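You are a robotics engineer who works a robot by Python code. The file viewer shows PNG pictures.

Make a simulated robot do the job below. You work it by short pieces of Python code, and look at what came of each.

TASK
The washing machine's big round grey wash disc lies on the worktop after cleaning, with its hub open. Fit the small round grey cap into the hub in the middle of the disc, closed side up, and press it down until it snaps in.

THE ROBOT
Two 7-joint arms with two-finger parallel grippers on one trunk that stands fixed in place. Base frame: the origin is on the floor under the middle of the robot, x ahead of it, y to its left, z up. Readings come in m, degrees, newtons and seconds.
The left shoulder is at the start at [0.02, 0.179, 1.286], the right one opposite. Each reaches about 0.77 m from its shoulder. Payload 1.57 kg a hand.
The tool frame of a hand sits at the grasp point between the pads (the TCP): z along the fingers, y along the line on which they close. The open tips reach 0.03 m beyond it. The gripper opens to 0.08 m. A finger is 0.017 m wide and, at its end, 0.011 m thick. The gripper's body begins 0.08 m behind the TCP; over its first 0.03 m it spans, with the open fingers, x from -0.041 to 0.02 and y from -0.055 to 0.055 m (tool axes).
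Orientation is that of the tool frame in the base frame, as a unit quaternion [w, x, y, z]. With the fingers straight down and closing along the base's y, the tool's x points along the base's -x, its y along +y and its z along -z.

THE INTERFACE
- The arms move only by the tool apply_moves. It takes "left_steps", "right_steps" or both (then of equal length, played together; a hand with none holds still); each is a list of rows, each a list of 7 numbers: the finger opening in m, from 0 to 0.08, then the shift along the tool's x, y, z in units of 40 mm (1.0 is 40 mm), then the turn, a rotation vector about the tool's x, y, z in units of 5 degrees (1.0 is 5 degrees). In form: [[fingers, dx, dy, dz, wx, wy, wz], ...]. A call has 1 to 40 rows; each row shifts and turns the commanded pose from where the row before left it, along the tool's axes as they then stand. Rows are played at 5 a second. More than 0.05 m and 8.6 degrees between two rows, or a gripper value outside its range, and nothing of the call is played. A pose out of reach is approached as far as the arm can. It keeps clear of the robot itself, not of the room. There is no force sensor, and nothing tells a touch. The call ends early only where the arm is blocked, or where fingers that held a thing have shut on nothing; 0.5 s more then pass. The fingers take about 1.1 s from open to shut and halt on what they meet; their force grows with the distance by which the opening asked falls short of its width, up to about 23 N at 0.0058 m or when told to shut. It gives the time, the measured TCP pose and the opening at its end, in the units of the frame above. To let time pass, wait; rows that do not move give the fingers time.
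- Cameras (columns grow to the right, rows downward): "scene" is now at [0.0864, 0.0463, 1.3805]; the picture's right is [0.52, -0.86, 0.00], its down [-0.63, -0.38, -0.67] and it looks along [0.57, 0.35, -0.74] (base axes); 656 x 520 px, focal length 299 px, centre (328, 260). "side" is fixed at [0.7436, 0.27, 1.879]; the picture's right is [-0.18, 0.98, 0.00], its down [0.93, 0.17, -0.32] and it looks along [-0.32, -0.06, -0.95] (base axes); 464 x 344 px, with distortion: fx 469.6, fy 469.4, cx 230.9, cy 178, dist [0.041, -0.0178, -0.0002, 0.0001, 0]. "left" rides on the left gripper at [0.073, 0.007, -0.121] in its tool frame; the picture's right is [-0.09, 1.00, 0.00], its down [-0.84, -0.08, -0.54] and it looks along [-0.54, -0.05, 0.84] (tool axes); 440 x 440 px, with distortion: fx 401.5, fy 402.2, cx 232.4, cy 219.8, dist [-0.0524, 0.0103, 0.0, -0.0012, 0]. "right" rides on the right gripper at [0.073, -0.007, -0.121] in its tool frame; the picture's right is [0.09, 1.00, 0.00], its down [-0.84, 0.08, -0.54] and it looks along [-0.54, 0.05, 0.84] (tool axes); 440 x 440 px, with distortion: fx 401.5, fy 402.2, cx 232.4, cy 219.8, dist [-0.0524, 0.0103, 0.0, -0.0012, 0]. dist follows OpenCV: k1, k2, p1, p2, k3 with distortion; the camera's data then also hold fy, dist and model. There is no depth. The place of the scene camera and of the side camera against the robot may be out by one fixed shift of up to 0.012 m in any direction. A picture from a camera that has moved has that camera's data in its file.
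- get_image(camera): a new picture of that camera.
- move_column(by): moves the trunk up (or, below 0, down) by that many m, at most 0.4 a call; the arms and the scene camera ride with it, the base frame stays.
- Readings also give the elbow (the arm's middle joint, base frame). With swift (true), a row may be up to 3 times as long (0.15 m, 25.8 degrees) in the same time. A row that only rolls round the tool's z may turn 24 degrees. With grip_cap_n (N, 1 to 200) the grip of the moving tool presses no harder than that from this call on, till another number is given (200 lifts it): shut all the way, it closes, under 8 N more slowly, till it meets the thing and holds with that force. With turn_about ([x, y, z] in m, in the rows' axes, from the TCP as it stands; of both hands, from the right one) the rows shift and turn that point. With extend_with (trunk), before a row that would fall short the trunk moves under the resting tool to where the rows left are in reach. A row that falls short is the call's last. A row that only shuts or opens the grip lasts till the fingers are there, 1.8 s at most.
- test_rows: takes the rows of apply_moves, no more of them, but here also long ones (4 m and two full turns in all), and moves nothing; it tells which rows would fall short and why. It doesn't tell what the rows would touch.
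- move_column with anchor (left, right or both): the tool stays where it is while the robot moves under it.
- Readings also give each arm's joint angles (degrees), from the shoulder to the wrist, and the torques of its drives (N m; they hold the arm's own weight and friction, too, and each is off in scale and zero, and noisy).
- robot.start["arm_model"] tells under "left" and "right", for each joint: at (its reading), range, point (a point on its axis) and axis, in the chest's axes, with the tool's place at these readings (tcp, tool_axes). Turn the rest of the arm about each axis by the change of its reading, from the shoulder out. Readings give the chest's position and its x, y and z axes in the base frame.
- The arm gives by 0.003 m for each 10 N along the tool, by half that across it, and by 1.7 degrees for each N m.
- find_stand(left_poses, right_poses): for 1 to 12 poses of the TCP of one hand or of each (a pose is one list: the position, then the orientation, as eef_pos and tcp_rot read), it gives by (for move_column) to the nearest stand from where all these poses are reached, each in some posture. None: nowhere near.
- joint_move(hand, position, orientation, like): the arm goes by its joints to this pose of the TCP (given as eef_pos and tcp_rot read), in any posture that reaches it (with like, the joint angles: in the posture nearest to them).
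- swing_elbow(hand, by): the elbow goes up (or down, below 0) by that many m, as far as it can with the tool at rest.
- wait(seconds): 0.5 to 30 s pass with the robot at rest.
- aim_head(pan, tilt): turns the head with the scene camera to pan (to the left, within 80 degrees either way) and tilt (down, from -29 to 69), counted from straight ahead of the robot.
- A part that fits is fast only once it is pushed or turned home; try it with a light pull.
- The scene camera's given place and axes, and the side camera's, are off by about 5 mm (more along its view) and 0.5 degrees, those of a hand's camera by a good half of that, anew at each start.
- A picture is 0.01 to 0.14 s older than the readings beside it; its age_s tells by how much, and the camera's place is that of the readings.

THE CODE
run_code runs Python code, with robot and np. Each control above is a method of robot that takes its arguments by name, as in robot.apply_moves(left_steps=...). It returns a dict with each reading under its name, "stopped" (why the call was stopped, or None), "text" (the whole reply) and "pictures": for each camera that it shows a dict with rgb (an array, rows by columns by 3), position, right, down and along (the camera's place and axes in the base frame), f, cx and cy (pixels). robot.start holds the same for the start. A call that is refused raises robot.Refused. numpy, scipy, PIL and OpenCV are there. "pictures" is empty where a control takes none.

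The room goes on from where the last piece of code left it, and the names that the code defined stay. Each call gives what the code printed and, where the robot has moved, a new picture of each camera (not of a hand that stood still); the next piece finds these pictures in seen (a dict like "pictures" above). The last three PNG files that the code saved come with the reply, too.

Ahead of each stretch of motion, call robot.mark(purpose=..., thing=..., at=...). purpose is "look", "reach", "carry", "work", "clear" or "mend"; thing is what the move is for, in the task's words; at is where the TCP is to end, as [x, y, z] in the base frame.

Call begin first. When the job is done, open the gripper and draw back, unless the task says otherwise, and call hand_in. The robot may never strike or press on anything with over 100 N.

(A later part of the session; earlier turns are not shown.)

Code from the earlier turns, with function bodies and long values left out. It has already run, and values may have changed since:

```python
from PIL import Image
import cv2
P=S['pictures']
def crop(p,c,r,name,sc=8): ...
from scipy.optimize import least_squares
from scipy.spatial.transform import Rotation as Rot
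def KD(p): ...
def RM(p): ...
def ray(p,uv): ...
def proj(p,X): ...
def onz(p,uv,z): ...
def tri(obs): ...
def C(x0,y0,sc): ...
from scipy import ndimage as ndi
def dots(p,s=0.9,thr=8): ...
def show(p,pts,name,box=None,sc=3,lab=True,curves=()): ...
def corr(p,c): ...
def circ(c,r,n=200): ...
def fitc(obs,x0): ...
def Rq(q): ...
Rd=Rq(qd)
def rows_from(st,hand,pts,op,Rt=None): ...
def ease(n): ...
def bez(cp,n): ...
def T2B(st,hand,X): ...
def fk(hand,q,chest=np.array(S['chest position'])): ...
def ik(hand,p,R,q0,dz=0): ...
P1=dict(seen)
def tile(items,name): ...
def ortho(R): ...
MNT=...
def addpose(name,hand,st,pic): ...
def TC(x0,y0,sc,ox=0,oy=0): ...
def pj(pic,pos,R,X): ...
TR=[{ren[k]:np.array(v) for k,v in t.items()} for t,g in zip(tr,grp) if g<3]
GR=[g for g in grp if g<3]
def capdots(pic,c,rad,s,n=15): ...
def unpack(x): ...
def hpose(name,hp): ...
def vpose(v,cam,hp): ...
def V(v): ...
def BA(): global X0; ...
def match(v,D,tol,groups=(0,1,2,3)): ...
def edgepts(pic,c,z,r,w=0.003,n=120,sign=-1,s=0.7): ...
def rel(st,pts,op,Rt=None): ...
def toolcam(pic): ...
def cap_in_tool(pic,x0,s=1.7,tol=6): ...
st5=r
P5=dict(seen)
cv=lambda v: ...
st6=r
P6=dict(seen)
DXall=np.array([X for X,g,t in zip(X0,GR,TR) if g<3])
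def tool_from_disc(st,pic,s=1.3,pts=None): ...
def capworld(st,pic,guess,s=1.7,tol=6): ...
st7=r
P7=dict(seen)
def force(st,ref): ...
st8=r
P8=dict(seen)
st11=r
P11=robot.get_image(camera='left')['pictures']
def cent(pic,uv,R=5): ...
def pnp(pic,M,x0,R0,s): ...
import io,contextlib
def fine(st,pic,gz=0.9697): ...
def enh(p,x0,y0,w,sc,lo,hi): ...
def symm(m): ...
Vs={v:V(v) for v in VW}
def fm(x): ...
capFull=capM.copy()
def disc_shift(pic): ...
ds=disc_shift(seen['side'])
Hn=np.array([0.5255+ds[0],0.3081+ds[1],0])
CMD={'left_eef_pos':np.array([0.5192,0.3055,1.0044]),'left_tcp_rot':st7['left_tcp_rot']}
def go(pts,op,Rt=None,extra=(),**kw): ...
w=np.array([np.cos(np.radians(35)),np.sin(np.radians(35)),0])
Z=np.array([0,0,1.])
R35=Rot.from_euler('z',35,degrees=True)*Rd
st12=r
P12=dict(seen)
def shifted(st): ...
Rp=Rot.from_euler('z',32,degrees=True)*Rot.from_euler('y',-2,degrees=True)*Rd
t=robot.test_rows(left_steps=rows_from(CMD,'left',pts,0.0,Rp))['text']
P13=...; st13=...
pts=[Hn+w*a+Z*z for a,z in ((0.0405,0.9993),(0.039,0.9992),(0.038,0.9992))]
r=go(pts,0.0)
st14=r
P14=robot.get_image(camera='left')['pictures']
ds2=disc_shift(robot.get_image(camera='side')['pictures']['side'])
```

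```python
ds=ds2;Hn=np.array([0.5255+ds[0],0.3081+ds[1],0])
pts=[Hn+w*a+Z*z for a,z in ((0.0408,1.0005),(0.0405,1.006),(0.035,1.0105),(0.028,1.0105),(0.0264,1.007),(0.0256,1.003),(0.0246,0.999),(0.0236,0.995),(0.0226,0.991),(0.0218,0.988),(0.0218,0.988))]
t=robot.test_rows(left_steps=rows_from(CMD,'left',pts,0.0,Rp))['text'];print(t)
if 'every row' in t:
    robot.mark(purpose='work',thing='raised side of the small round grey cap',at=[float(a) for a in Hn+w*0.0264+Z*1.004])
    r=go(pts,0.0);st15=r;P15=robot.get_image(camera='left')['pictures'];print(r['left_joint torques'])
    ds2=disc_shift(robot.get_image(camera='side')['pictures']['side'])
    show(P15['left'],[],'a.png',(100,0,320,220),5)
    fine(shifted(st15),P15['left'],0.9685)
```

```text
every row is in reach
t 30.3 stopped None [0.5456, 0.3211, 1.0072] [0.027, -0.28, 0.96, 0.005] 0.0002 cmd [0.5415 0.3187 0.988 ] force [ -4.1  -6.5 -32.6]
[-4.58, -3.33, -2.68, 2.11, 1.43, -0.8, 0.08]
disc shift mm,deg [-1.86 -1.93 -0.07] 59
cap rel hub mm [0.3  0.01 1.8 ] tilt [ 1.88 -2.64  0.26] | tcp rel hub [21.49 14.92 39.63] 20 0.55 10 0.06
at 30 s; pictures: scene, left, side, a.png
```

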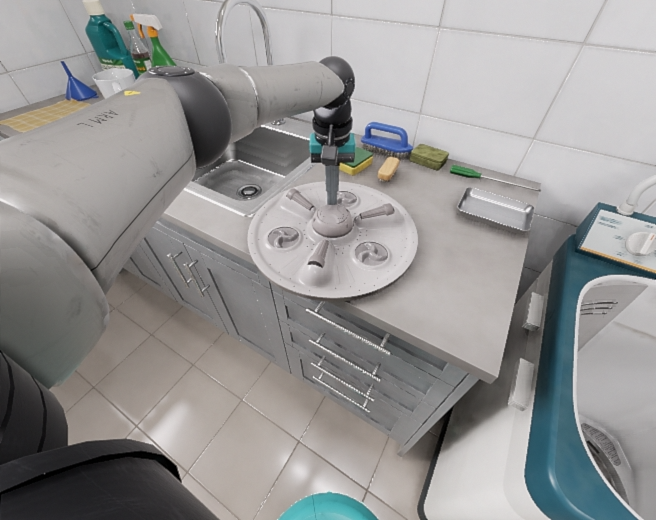

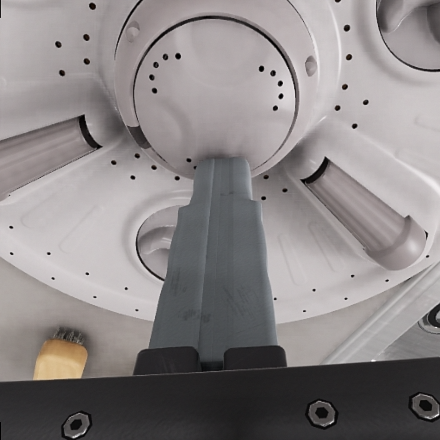

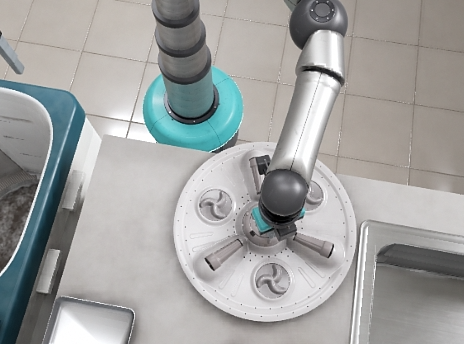

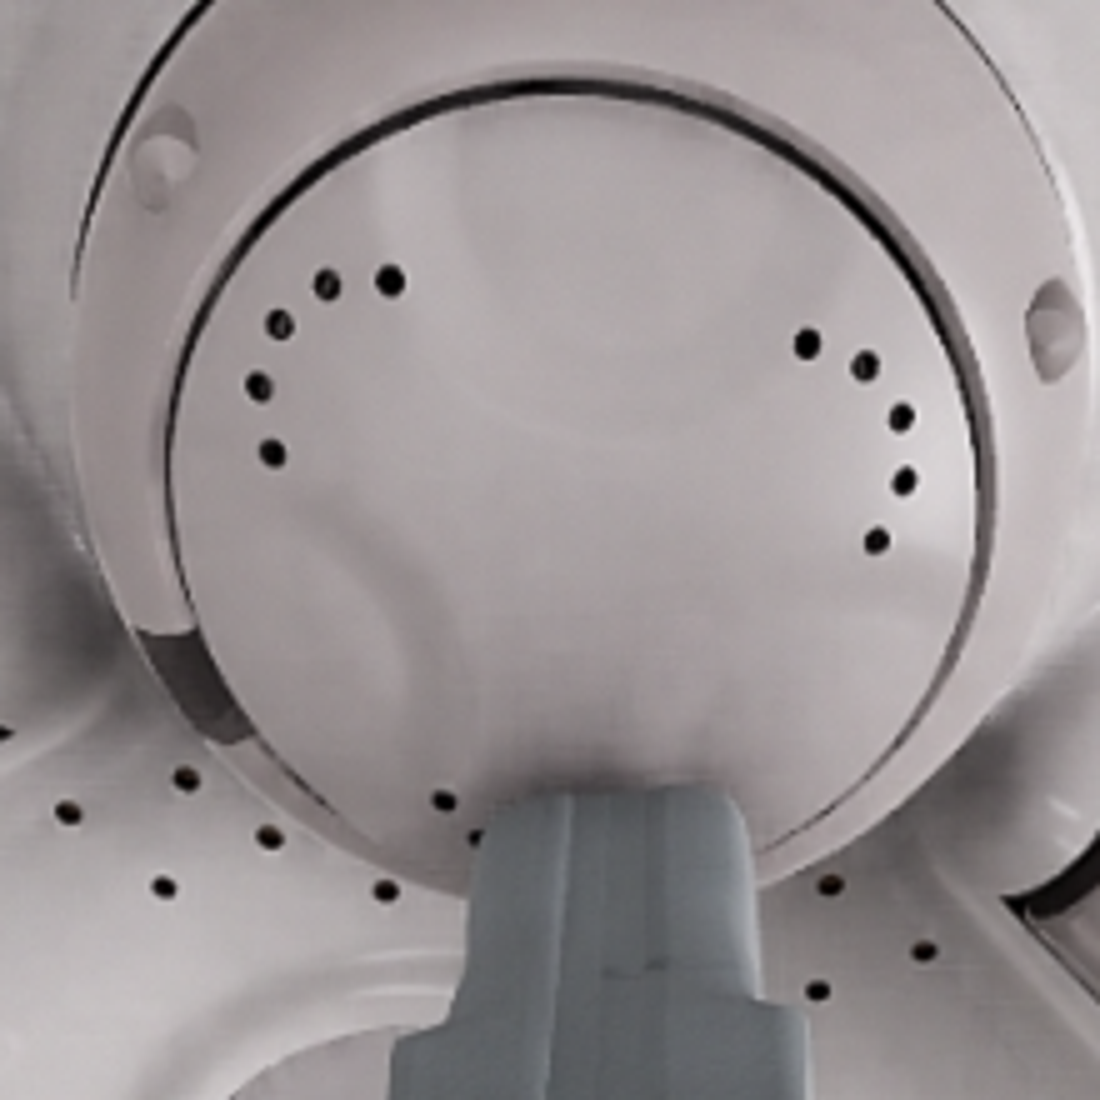

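```python
def prof(v,pic,c,angs,z,rs):
    q=V(v);g=pic['rgb'].astype(float).mean(2);out=[]
    for a in np.radians(angs):
        uv=proj(q,np.c_[c[0]+rs*np.cos(a),c[1]+rs*np.sin(a),np.full(len(rs),z)]);out.append(ndi.map_coordinates(g,[uv[:,1],uv[:,0]],order=3))
    return np.mean(out,0)
def rz(v,pic,c,angs,zs,rs):
    return np.array([prof(v,pic,c,angs,z,rs) for z in zs])
rs=np.arange(0.020,0.038,0.0001);zs=np.arange(0.972,0.940,-0.0002)
H=[0.5253,0.3081]
def panel(M,rs,zs,title):
    M=(np.clip((M-M.min())/(M.max()-M.min()),0,1)*255).astype(np.uint8);I=cv2.cvtColor(cv2.resize(M,(len(rs)*2,len(zs)*4)),cv2.COLOR_GRAY2RGB)
    for rr in np.arange(np.ceil(rs[0]*500)*2,rs[-1]*1000,2):
        x=int((rr/1000-rs[0])*20000);cv2.line(I,(x,0),(x,I.shape[0]),(255,120,120),1);cv2.putText(I,str(int(rr)),(x+2,12),0,.4,(255,0,0),1)
    for zz in np.arange(np.ceil(zs[-1]*500)*2,zs[0]*1000,2):
        y=int((zs[0]-zz/1000)*20000);cv2.line(I,(0,y),(I.shape[1],y),(120,120,255),1);cv2.putText(I,str(int(zz)),(2,y-2),0,.4,(0,0,255),1)
    cv2.putText(I,title,(150,30),0,.6,(0,150,0),2);return I
Image.fromarray(np.hstack([panel(rz(v,pic,H,an,zs,rs),rs,zs,v) for v,pic,an in (('L0',P['left'],np.arange(-10,40,3)),('scene',P['scene'],np.arange(5,60,3)),('side',P['side'],np.arange(140,200,3)),('L0',P['left'],np.arange(85,105,2)))])).save('a.png')
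zs2=np.arange(0.926,0.902,-0.0002);Cc=[0.4999,0.0002]
Image.fromarray(np.hstack([panel(rz(v,pic,Cc,an,zs2,rs),rs,zs2,v) for v,pic,an in (('L0',P['left'],np.arange(95,122,3)),('scene',P['scene'],np.arange(170,220,3)),('R1',P1['right'],np.arange(205,240,3)),('R0',P['right'],np.arange(175,210,3)))])).save('b.png')
Image.fromarray(np.hstack([panel(rz(v,pic,H,an,zs,rs),rs,zs,v) for v,pic,an in (('L5',P5['left'],np.arange(165,195,3)),('L5',P5['left'],np.arange(135,150,3)))])).save('c.png')
```

```text
at 30 s; pictures: a.png, b.png, c.png
```

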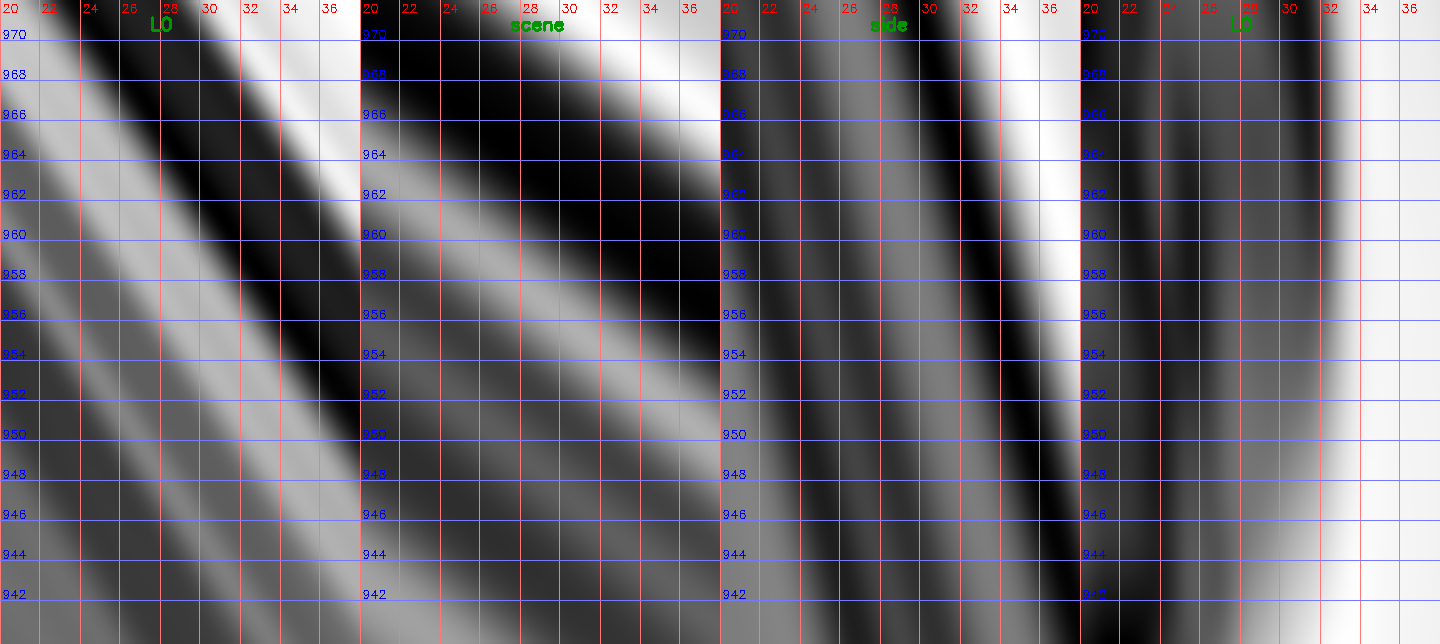

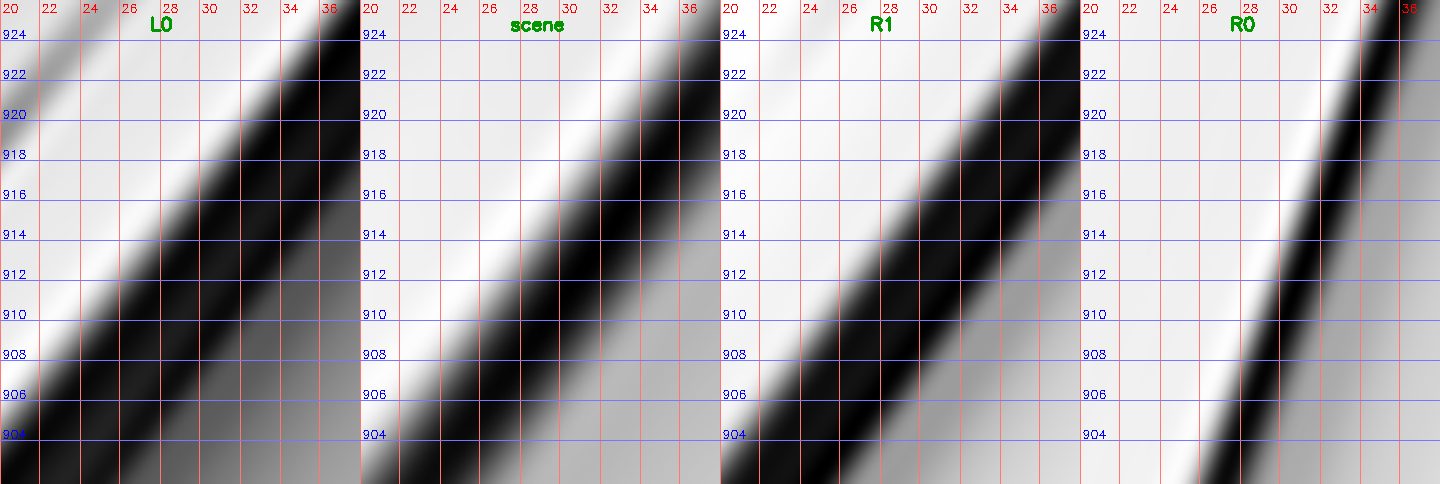

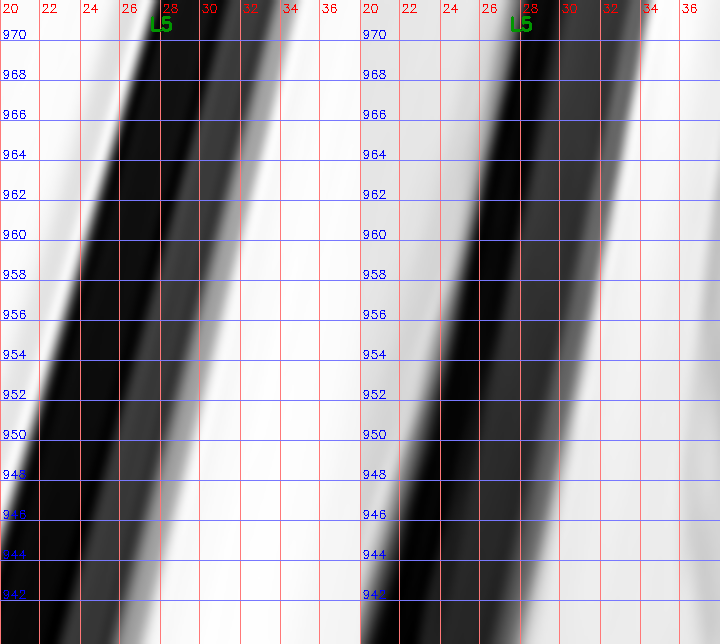

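```python
robot.mark(purpose='reach',thing='rim of the small round grey cap',at=[float(a) for a in Hn+Z*0.9983])
pts=[Hn+w*a+Z*z for a,z in ((0.0236,0.995),(0.0260,1.005),(0.0255,1.012),(0.018,1.015),(0.008,1.015),(0.002,1.014),(0,1.012),(0,1.009),(0,1.004),(0,1.0),(0,0.9983))]
ops=[0,0,0,0.072,0.072,0.072,0.072,0.072,0.072,0.072,0.072]
t=robot.test_rows(left_steps=rows_from(CMD,'left',pts,ops,R35))['text'];print(t)
if 'every row' in t:
    r=go(pts,ops,R35);st16=r;P16=robot.get_image(camera='left')['pictures']
    fine(shifted(st16),P16['left']);tool_from_disc(shifted(st16),P16['left'],pts=DXall)
    show(P16['left'],[],'a.png',(115,40,335,260),5)
```

```text
every row is in reach
t 32.8 stopped None [0.5248, 0.3066, 0.9987] [0.002, -0.3, 0.954, -0.001] 0.0719 cmd [0.5236 0.3062 0.9983] force [ 0.2 -0.1 -2.2]
cap rel hub mm [0.15 0.09 1.87] tilt [ 1.71 -2.8   0.26] | tcp rel hub [ 0.97 -0.67 30.81] 24 0.24 13 0.08
tool [0.5263 0.3077 0.9982] [-0.3  -0.38 34.86] n 20 rms 0.29
at 33 s; pictures: scene, left, side, a.png
```

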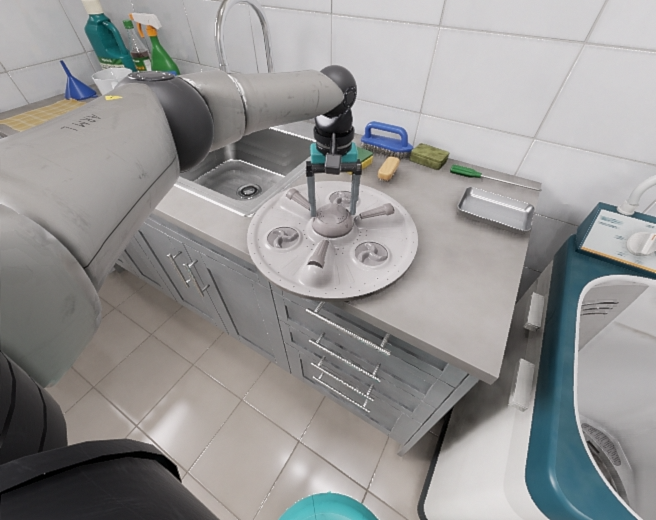

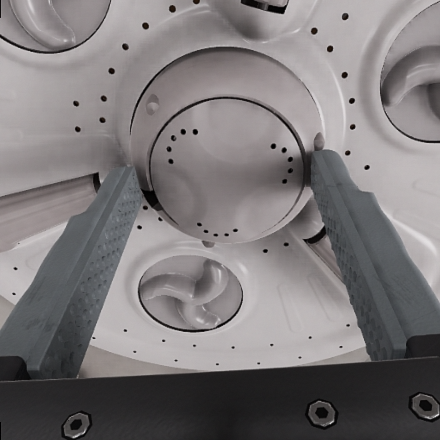

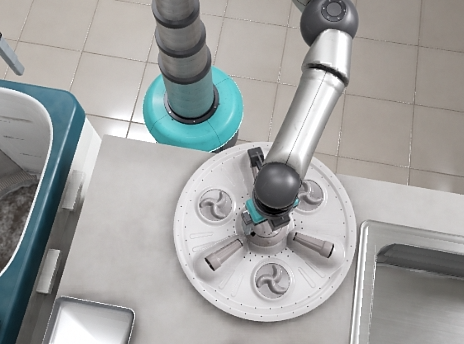

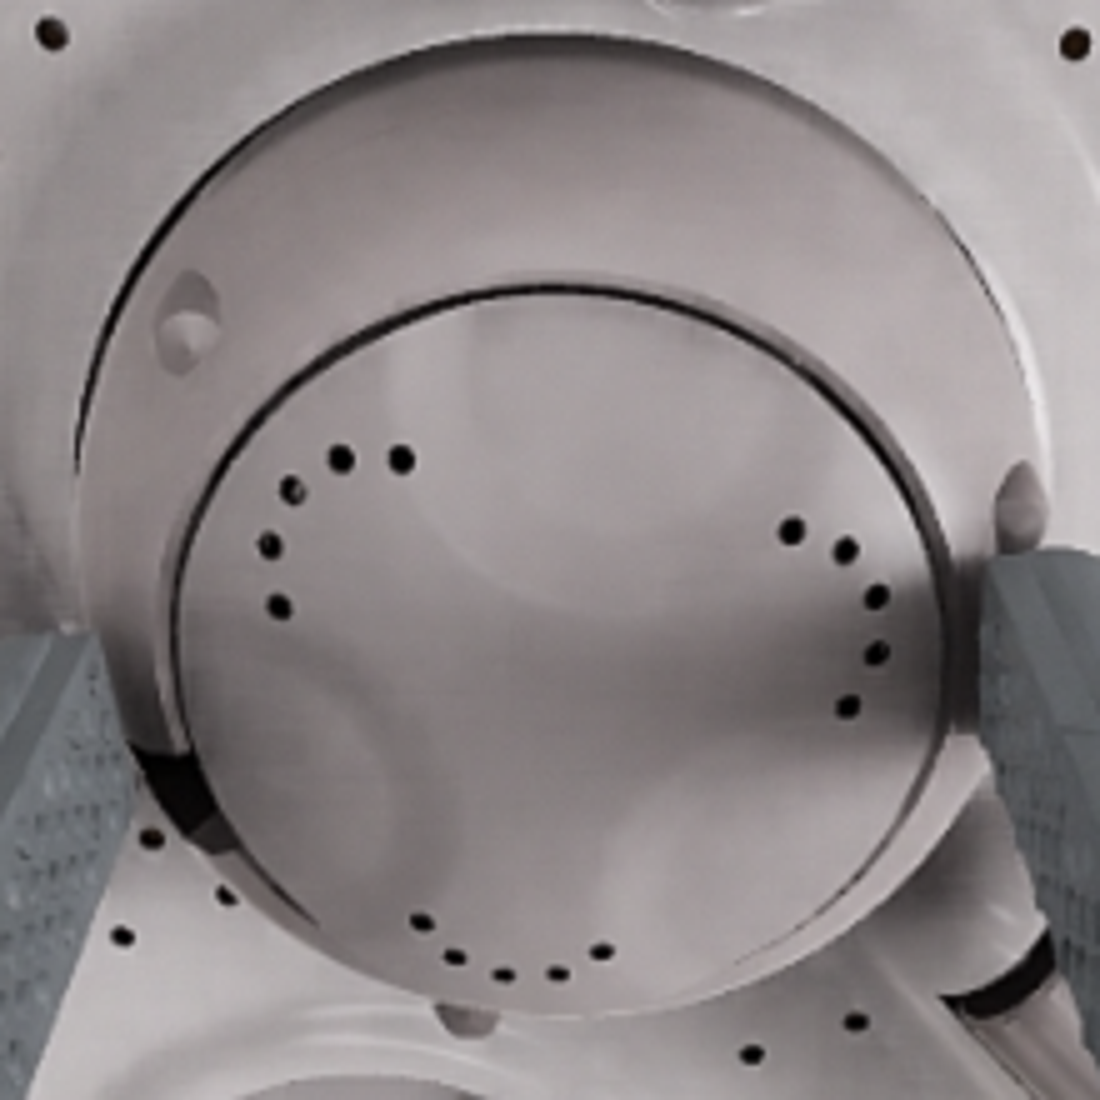

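```python
robot.mark(purpose='work',thing='small round grey cap (light pull to check the fit)',at=[float(a) for a in Hn+Z*1.002])
c0=CMD['left_eef_pos']+[-0.0008,0.00075,-0.0002]
r=go([c0],0.072,extra=[[0,0,0,0,0,0,0]],grip_cap_n=12);st17=r;P17=robot.get_image(camera='left')['pictures'];fine(shifted(st17),P17['left'])
if 0.060<r['left_opening']<0.065:
    r=go([c0+Z*0.0013,c0+Z*0.0027,c0+Z*0.004],0.0);st18=r;P18=robot.get_image(camera='left')['pictures'];print(r['left_joint torques'])
    show(P18['left'],[],'a.png',(115,40,335,260),5)
    for gz in (0.9697,0.9735):
        try: fine(shifted(st18),P18['left'],gz)
        except Exception as e: print('no fit',gz)
```

```text
t 34.1 stopped None [0.5237, 0.3067, 0.9983] [0.002, -0.304, 0.953, 0.0] 0.0622 cmd [0.5228 0.3069 0.9981] force [-1.3  0.3 -3.3]
cap rel hub mm [0.09 0.16 1.99] tilt [ 1.64 -2.9   0.32] | tcp rel hub [ 0.3   0.33 31.52] 24 0.26 13 0.06
t 35.5 stopped None [0.5247, 0.3078, 1.0013] [0.003, -0.304, 0.953, -0.001] 0.0622 cmd [0.5228 0.3069 1.0021] force [-1.3  1.1  2.1]
[14.23, 1.21, 3.79, -0.37, -0.36, -0.17, -0.01]
cap rel hub mm [0.19 0.32 3.27] tilt [ 1.78 -2.76  0.71] | tcp rel hub [ 0.41  0.51 32.82] 27 0.41 8 0.06
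cap rel hub mm [0.34 0.3  3.21] tilt [ 2.08 -2.4   0.78] | tcp rel hub [ 0.41  0.51 32.82] 27 0.41 5 0.02
at 36 s; pictures: scene, left, side, a.png
```

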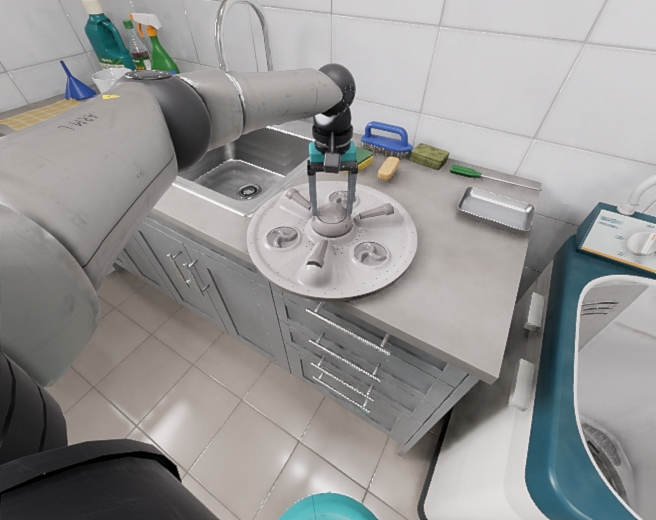

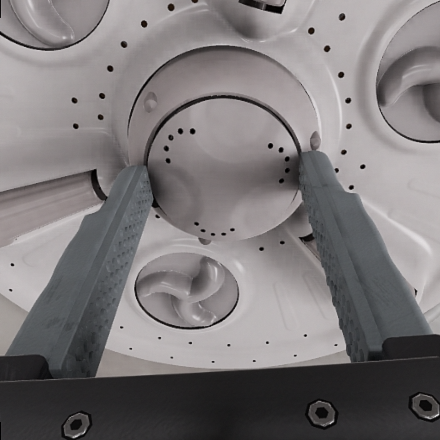

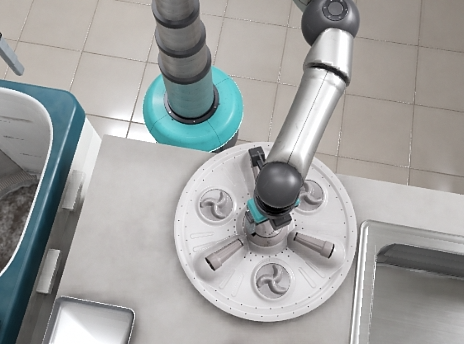

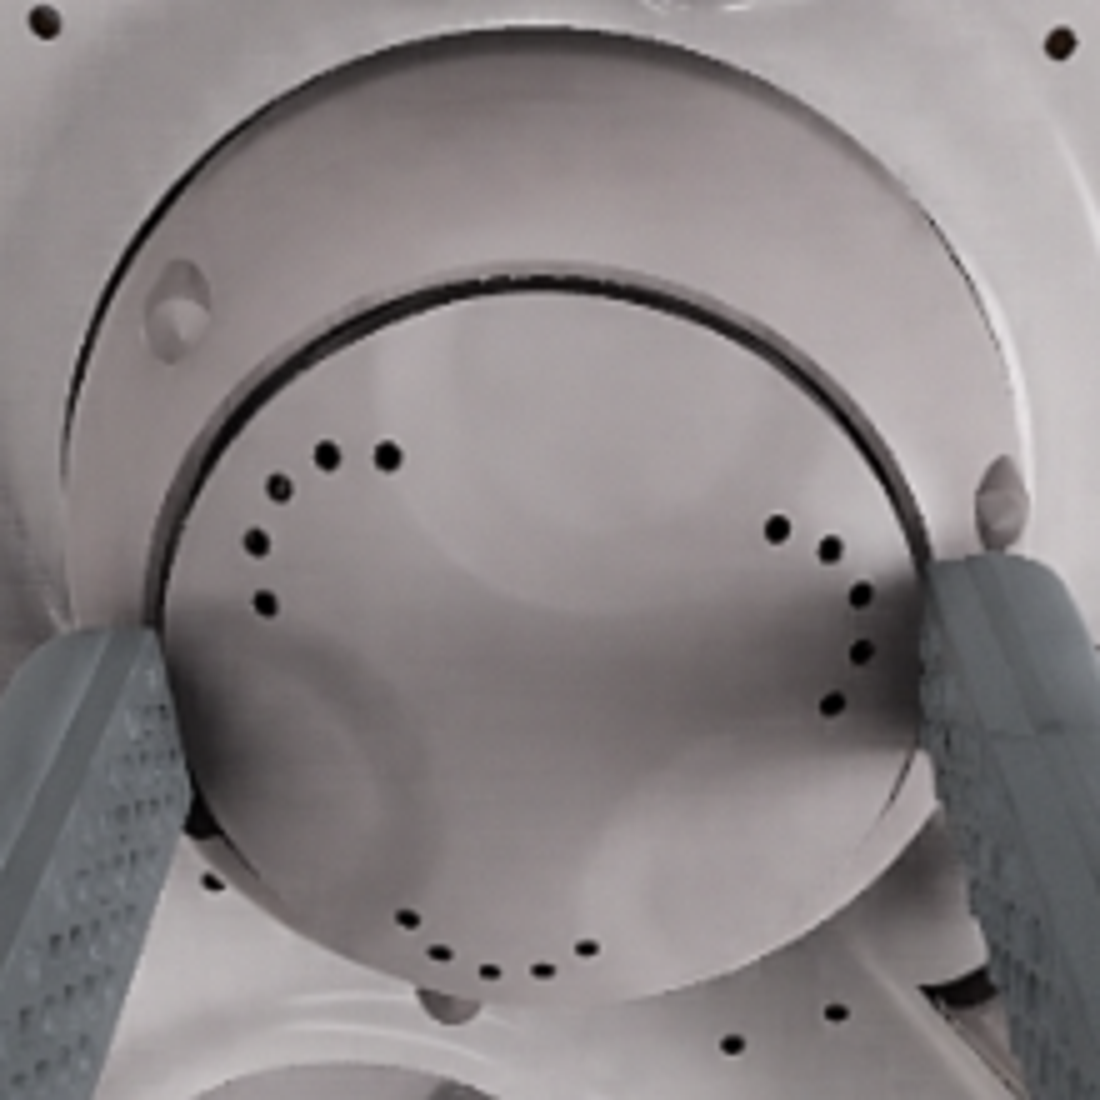

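```python
P18all=dict(seen)
disc_shift(seen['side'])
for st,pp in ((st16,P16),(st17,P17),(st18,P18)):
    m,Rm=MNT['left'];pic=pp['left'];Rc=ortho(RM(pic)).T@Rm; pc=pic['position']-Rc@m
    pf,Rf,_=fk('left',st['left_joint angles'],np.array(st['chest position']))
    print('read',st['left_eef_pos'],'cam',pc,'fk',pf,np.round(np.degrees((Rot.from_matrix(Rc)*Rd.inv()).as_rotvec()),2),st['left_joint torques'],st['chest position'])
    tool_from_disc(shifted(st),pic,pts=DXall)
fine(shifted(st18),seen['left'],0.971)
for k in range(4):
    g=robot.get_image(camera='left');print(g.get('t'),g.get('left_joint torques'),g.get('left_eef_pos'))
fine(shifted(st18),g['pictures']['left'],0.971)
Image.fromarray(np.hstack([enh(P12['scene'],240,150,190,4,0,255),enh(seen['scene'],240,150,190,4,0,255)])).save('a.png')
Image.fromarray(np.hstack([enh(P17['left'],125,50,200,4,0,220),enh(g['pictures']['left'],125,50,200,4,0,220)])).save('b.png')
```

```text
disc shift mm,deg [-1.96 -0.82 -0.2 ] 61
read [0.5248, 0.3066, 0.9987] cam [0.5236 0.3051 0.9986] fk [0.5247 0.305  0.9987] [-0.06 -0.23 34.82] [12.46, 0.27, 3.46, -0.17, -0.22, 0.14, 0.01] [-0.0, -0.0003, 1.2849]
tool [0.5263 0.3077 0.9982] [-0.3  -0.38 34.86] n 20 rms 0.29
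read [0.5237, 0.3067, 0.9983] cam [0.5221 0.3059 0.9991] fk [0.5238 0.3065 0.9988] [ 0.17 -0.33 35.29] [11.54, 0.85, 2.67, 0.04, -0.04, 0.07, 0.03] [-0.0002, -0.0004, 1.2849]
tool [0.5256 0.3089 0.9988] [-0.18 -0.44 35.19] n 22 rms 0.26
read [0.5247, 0.3078, 1.0013] cam [0.5234 0.3081 1.0018] fk [0.5238 0.3081 1.0005] [-0.02 -0.36 35.38] [14.23, 1.21, 3.79, -0.37, -0.36, -0.17, -0.01] [0.0003, -0.0004, 1.2849]
tool [0.5258 0.3092 1.0001] [-0.3  -0.4  35.44] n 23 rms 0.3
cap rel hub mm [0.19 0.31 3.38] tilt [ 1.55 -2.91  0.58] | tcp rel hub [ 0.41  0.54 32.89] 26 0.42 10 0.06
None None None
None None None
None None None
None None None
cap rel hub mm [0.18 0.31 3.39] tilt [ 1.54 -2.86  0.58] | tcp rel hub [ 0.4   0.54 32.89] 26 0.42 11 0.06
at 36 s; pictures: a.png, b.png
```

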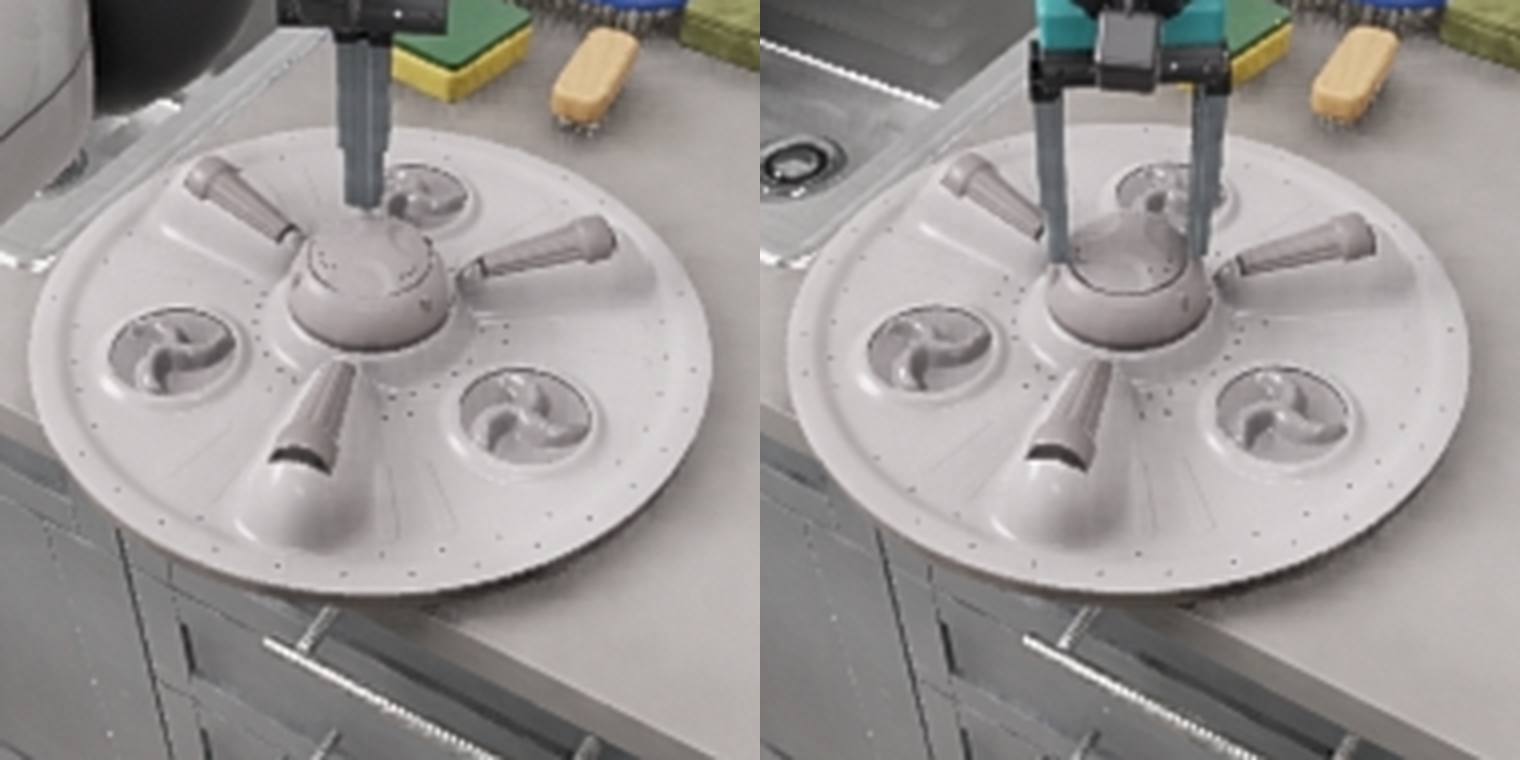

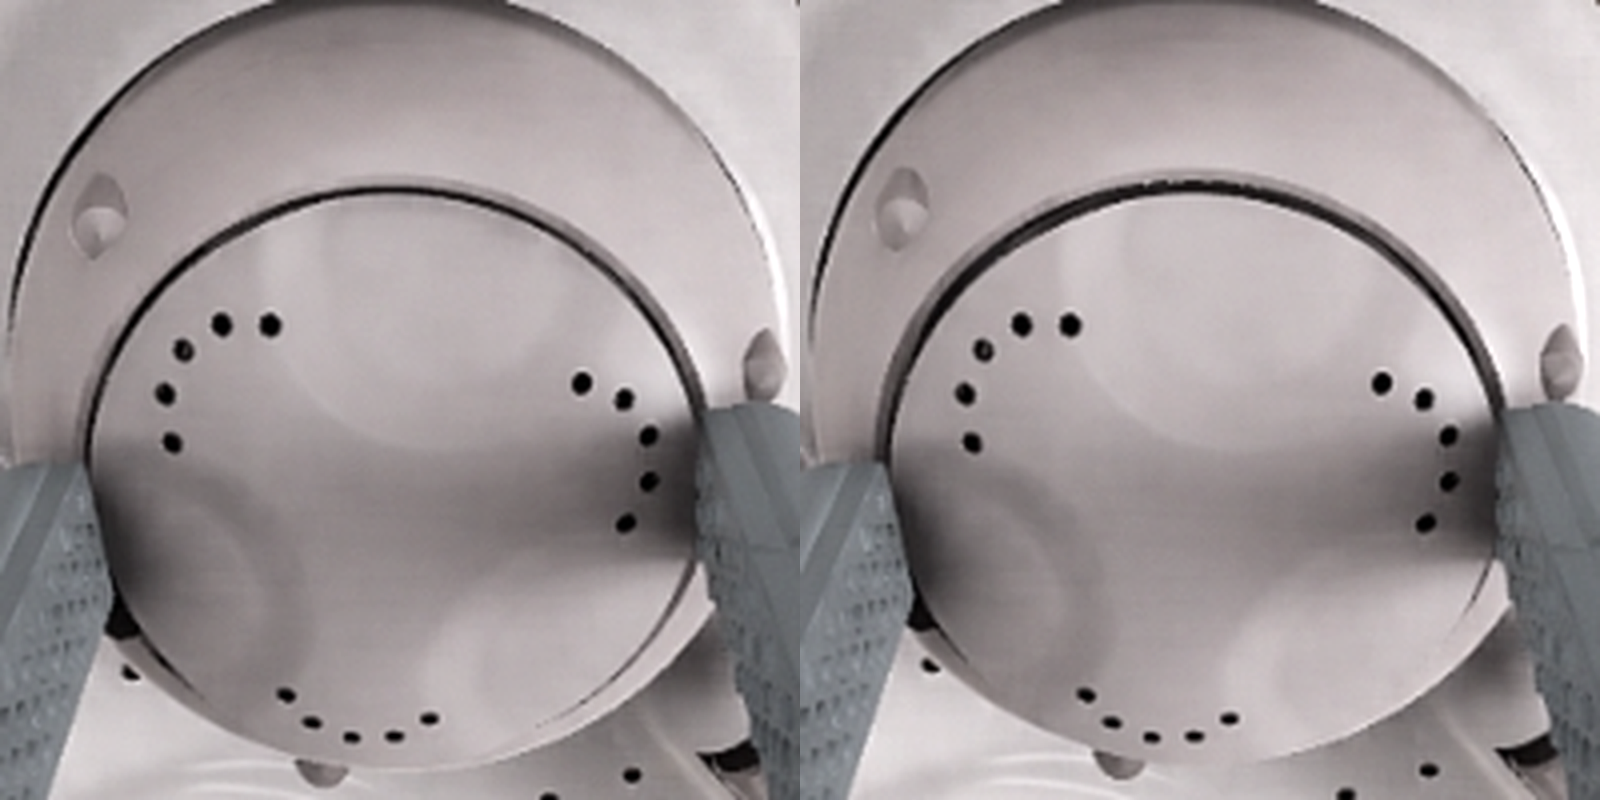

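```python
Rl=Rot.from_rotvec(np.radians([-1.6,2.87,0]))*R35
off=np.array([0,0,0.0295])
cc0=CMD['left_eef_pos']+R35.apply(off)
robot.mark(purpose='mend',thing='small round grey cap',at=[float(a) for a in cc0-Rl.apply(off)+Z*0.021])
pts=[cc0+Z*z-(Rot.from_rotvec(np.radians([-1.6,2.87,0])*k/3)*R35).apply(off) for k,z in ((1,0.002),(2,0.0045),(3,0.007))]
r=go(pts,0.0,Rl);st19=r;P19=robot.get_image(camera='left')['pictures'];print(r['left_joint torques'])
ds=disc_shift(robot.get_image(camera='side')['pictures']['side'])
p,R=tool_from_disc(shifted(st19),P19['left'],pts=DXall)
if p[2]>1.006 and r['left_opening']>0.06:
    c=CMD['left_eef_pos']
    r=go([c+Z*0.005,c+Z*0.011,c+Z*0.015],0.0);st20=r;P20=robot.get_image(camera='left')['pictures']
    p,R=tool_from_disc(shifted(st20),P20['left'],pts=DXall)
    show(P20['left'],[],'a.png',(115,40,335,260),5)
else: show(P19['left'],[],'a.png',(115,40,335,260),5)
```

```text
t 36.6 stopped None [0.5242, 0.3074, 1.0077] [-0.029, -0.3, 0.954, -0.006] 0.0622 cmd [0.5243 0.3077 1.0091] force [-1.8  0.1  2.3]
[14.53, 0.88, 3.16, 0.52, -0.17, -0.02, 0.08]
disc shift mm,deg [-1.98 -0.75 -0.2 ] 63
tool [0.5269 0.3079 1.0087] [-0.83  3.26 35.04] n 23 rms 0.28
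t 38.1 stopped None [0.5254, 0.3088, 1.0231] [-0.029, -0.3, 0.954, -0.006] 0.0622 cmd [0.5243 0.3077 1.0241] force [-2.1  0.6  1.3]
tool [0.5267 0.3082 1.0237] [-0.79  3.2  35.08] n 24 rms 0.22
at 38 s; pictures: scene, left, side, a.png
```

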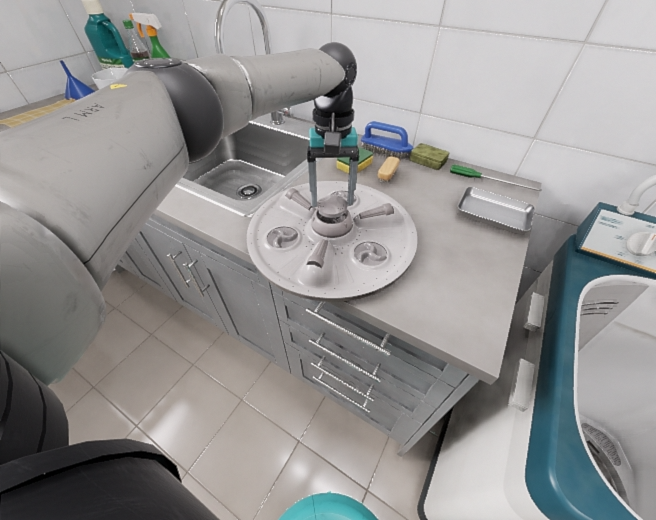

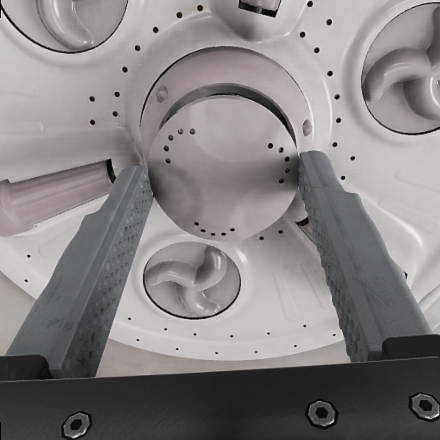

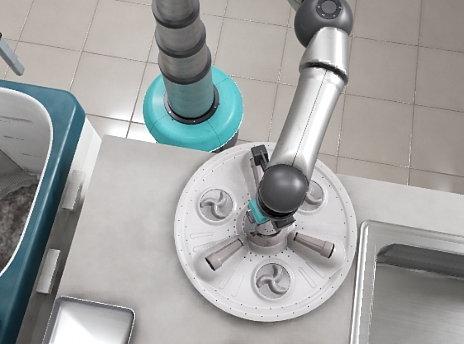

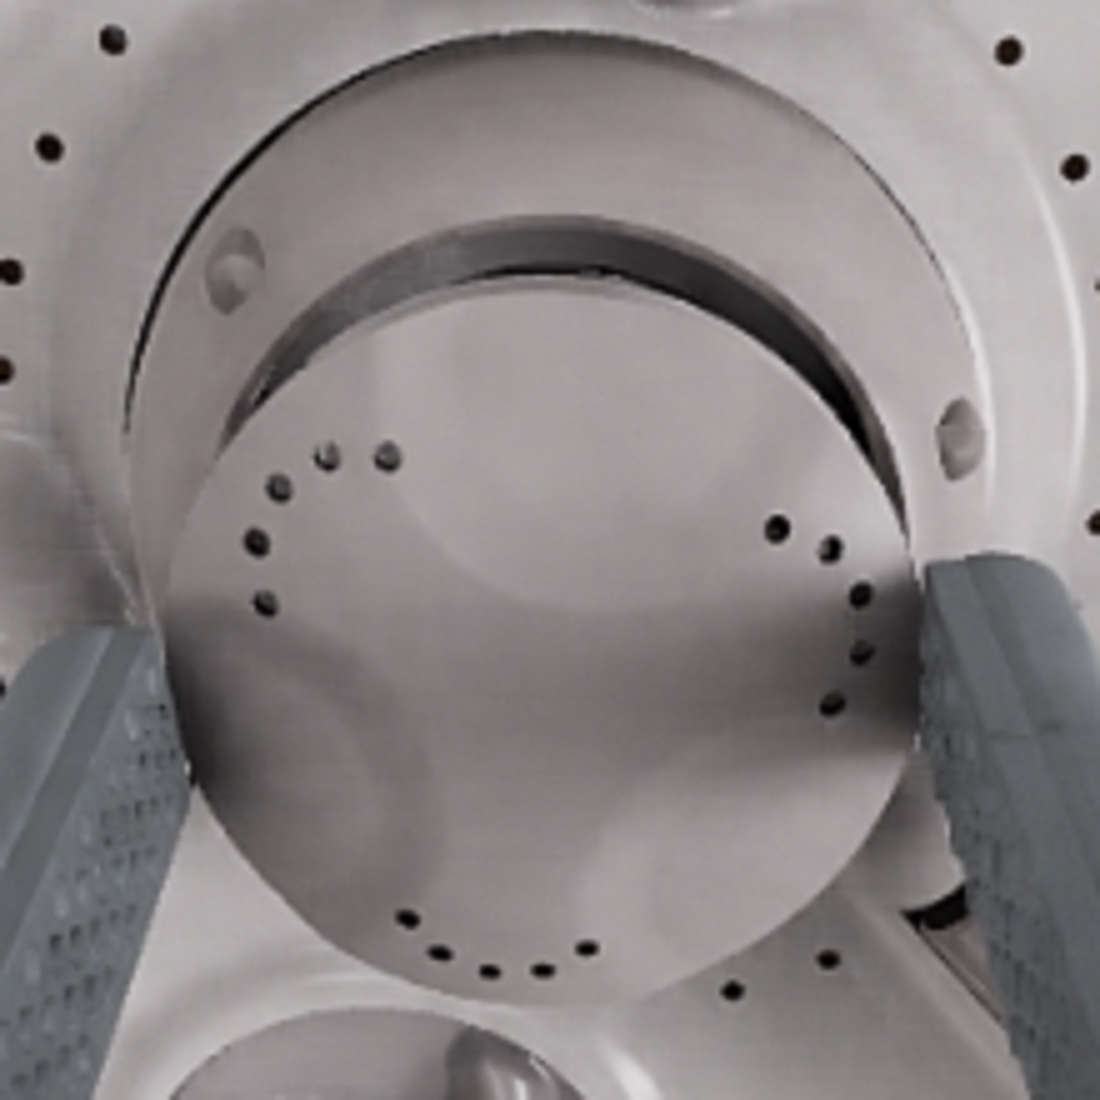

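```python
H0=np.array([0.5255,0.3081,0.9678])
views=[(st5,P5,0),(st6,P6,0),(st7,P7,0),(st8,P8,0),(st11,P11,1),(st12,P12,1),(st13,P13,1),(st15,P15,1),(st16,P16,1),(st17,P17,1),(st19,P19,1),(st20,P20,1)]
MD=DXall-H0;GD=np.array([g for g in GR if g<3]);TD=[t for t,g in zip(TR,GR) if g<3]
def observe(st,pic,sh,M):
    with contextlib.redirect_stdout(io.StringIO()):
        p,R=tool_from_disc(shifted(st) if sh else st,pic,pts=M+H0)
    q=toolcam(pic);D=dots(pic,1.2,6);u=pj(q,q['position'],RM(q),R.inv().apply(M+H0-p));d=np.linalg.norm(u[:,None]-D[None,:,:2],axis=2)
    I=[];U=[]
    for i,j in enumerate(d.argmin(1)):
        if d[i,j]<1.5:
            c=cent(pic,D[j,:2])
            if c is not None and np.linalg.norm(c-u[i])<1.2: I.append(i);U.append(c)
    return p-H0,R,np.array(I),np.array(U),q
OB=[observe(st,pp['left'],sh,MD) for st,pp,sh in views]
far={v:(np.array([i for i,t in enumerate(TD) if v in t]),np.array([t[v] for t in TD if v in t])) for v in ('L0','side','scene','R0')}
def fb(x):
    M=x[6*len(OB):].reshape(-1,3);r=[]
    for k,(p,R,I,U,q) in enumerate(OB):
        r.append((pj(q,q['position'],RM(q),(Rot.from_rotvec(x[6*k+3:6*k+6])*R).inv().apply(M[I]-p-x[6*k:6*k+3]))-U).ravel()/0.1)
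    for v,(I,U) in far.items(): r.append((pj(Vs[v],Vs[v]['position'],RM(Vs[v]),M[I]+H0)-U).ravel()/(0.15 if v=='L0' else 0.25))
    for g in (0,1): r.append((M[GD==g,2]-M[GD==g,2].mean())/0.0001)
    return np.concatenate(r)
x=np.r_[np.zeros(6*len(OB)),MD.ravel()]
f=least_squares(fb,x,x_scale=1e-3,loss='soft_l1',f_scale=2,max_nfev=12);x=f.x;MD2=x[6*len(OB):].reshape(-1,3);print(f.fun.std())
rad=np.hypot(MD2[:,0],MD2[:,1])
for nm,sel in (('outer',GD==0),('mid',GD==1),('inner',(GD==2)&(rad<0.07)),('inner2',(GD==2)&(rad>0.07))):
    o=MD2[sel];ff=least_squares(lambda c:np.hypot(o[:,0]-c[0],o[:,1]-c[1])-c[2],[0,0,.1]);print(nm,ff.x*1000,ff.fun.std()*1000,o[:,2].mean()*1000,o[:,2].std()*1000)
DXall=MD2+H0;DX=DXall
for st,pp,sh,gz in ((st6,P6,0,.975),(st7,P7,0,.9697),(st12,P12,1,.9697),(st16,P16,1,.9697),(st17,P17,1,.9697),(st18,P18,1,.971),(st19,P19,1,.979),(st20,P20,1,.994)):
    try: fine(shifted(st) if sh else st,pp['left'],gz)
    except Exception as e: print('nofit')
Rg=Rq(st17['left_tcp_rot']).inv()*Rot.from_rotvec(np.radians([1.6,-2.9,.3]))
for pp in (P17,P18,P19,P20):
    try:
        tc,Rc,n,e=pnp(pp['left'],capFull,[0.0002,0,0.0295],Rg,1.6);print(tc*1000,np.degrees((Rc*Rg.inv()).as_rotvec()),n,e)
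    except Exception as e: print('nofit')
```

```text
0.7969557367440571
outer [ -0.0224  -0.0457 178.5231] 0.08586049859269437 -40.556843690044126 0.019801879218880797
mid [  0.021   -0.1034 164.1046] 0.09617309255893387 -44.5985909716291 0.025766273182326722
inner [-0.2988 -0.1892 63.646 ] 0.08295889199144824 -42.9449421163219 0.412485949147914
inner2 [-0.261  -0.1429 76.8426] 0.0525701218694596 -43.24403001098557 0.1882194491892376
cap rel hub mm [0.36 0.39 7.52] tilt [-0.16 -0.08  0.03] | tcp rel hub [ 0.44  0.39 31.71] 27 0.07 12 0.07
cap rel hub mm [0.17 0.33 1.82] tilt [ 2.02 -2.57  0.19] | tcp rel hub [ 0.1   0.48 54.56] 32 0.16 12 0.08
cap rel hub mm [0.27 0.08 1.73] tilt [ 1.96 -2.92  0.24] | tcp rel hub [33.42 24.   38.69] 19 0.07 13 0.07
cap rel hub mm [0.08 0.16 1.83] tilt [ 1.68 -2.85  0.25] | tcp rel hub [ 0.88 -0.59 30.78] 26 0.12 13 0.08
cap rel hub mm [0.05 0.22 1.84] tilt [ 1.63 -2.98  0.32] | tcp rel hub [ 0.21  0.4  31.36] 24 0.07 13 0.06
cap rel hub mm [0.15 0.4  3.24] tilt [ 1.51 -2.94  0.58] | tcp rel hub [ 0.34  0.65 32.75] 27 0.26 11 0.06
cap rel hub mm [-0.11 -1.05 10.89] tilt [0.33 0.28 0.07] | tcp rel hub [ 1.44 -0.06 40.83] 20 0.06 4 0.02
cap rel hub mm [-0.56 -0.87 26.58] tilt [-0.21  0.66  0.09] | tcp rel hub [ 1.15  0.2  55.94] 24 0.06 11 0.16
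[ 0.4085  0.021  29.5243] [-0.0448  0.0268 -0.116 ] 13 0.06148979086320756
[ 0.4198  0.021  29.5043] [-0.0513  0.0377 -0.1198] 13 0.05994690777084558
[ 0.3957  0.0335 29.5156] [-0.2029  0.0439 -0.1291] 12 0.08842100527598111
[ 0.3697  0.0226 29.4545] [-0.1439  0.407  -0.1316] 12 0.1773700709422622
at 38 s; pictures: none, as the robot has not moved
```

```python
tcg,Rcg,_,_=pnp(P18['left'],capFull,[0.0002,0,0.0295],Rg,1.6)
AX=np.array([-0.0003,-0.00015,0])
def held(st,pic):
    with contextlib.redirect_stdout(io.StringIO()):
        p,R=tool_from_disc(shifted(st),pic)
    td,Rdk,n,e=pnp(pic,DXall-H0,R.inv().apply(H0-p),R.inv(),1.3)
    c=Rdk.inv().apply(tcg-td)-AX;t=(Rdk.inv()*Rcg).as_rotvec()
    print('held cap off axis mm',np.round(c*1000,2),'tilt',np.round(np.degrees(t),2),n,round(e,2));return c,t
c,t=held(st20,P20['left'])
Rc0=Rq(CMD['left_tcp_rot']);Rn=Rot.from_rotvec([-t[0],-t[1],0])*Rc0
b=CMD['left_eef_pos']+Rc0.apply(tcg)-Rn.apply(tcg)-c
robot.mark(purpose='carry',thing='small round grey cap',at=[float(a) for a in b+Z*0.002])
r=go([b+Z*z for z in (0.023,0.017,0.011,0.0075,0.006)],0.0,Rn);st21=r;P21=robot.get_image(camera='left')['pictures']
c,t=held(st21,P21['left'])
ds=disc_shift(robot.get_image(camera='side')['pictures']['side'])
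show(P21['left'],[],'a.png',(115,40,335,260),5)
```

```text
held cap off axis mm [-0.31 -0.76 26.5 ] tilt [-0.18  0.1   0.1 ] 24 0.06
t 39.6 stopped None [0.525, 0.3089, 1.0014] [-0.026, -0.3, 0.954, -0.005] 0.0622 cmd [0.5246 0.3084 1.0036] force [-2.1  0.7  1.7]
held cap off axis mm [0.74 0.12 5.26] tilt [ 0.01 -0.24  0.09] 20 0.07
disc shift mm,deg [-1.99 -0.77 -0.2 ] 62
at 40 s; pictures: scene, left, side, a.png
```

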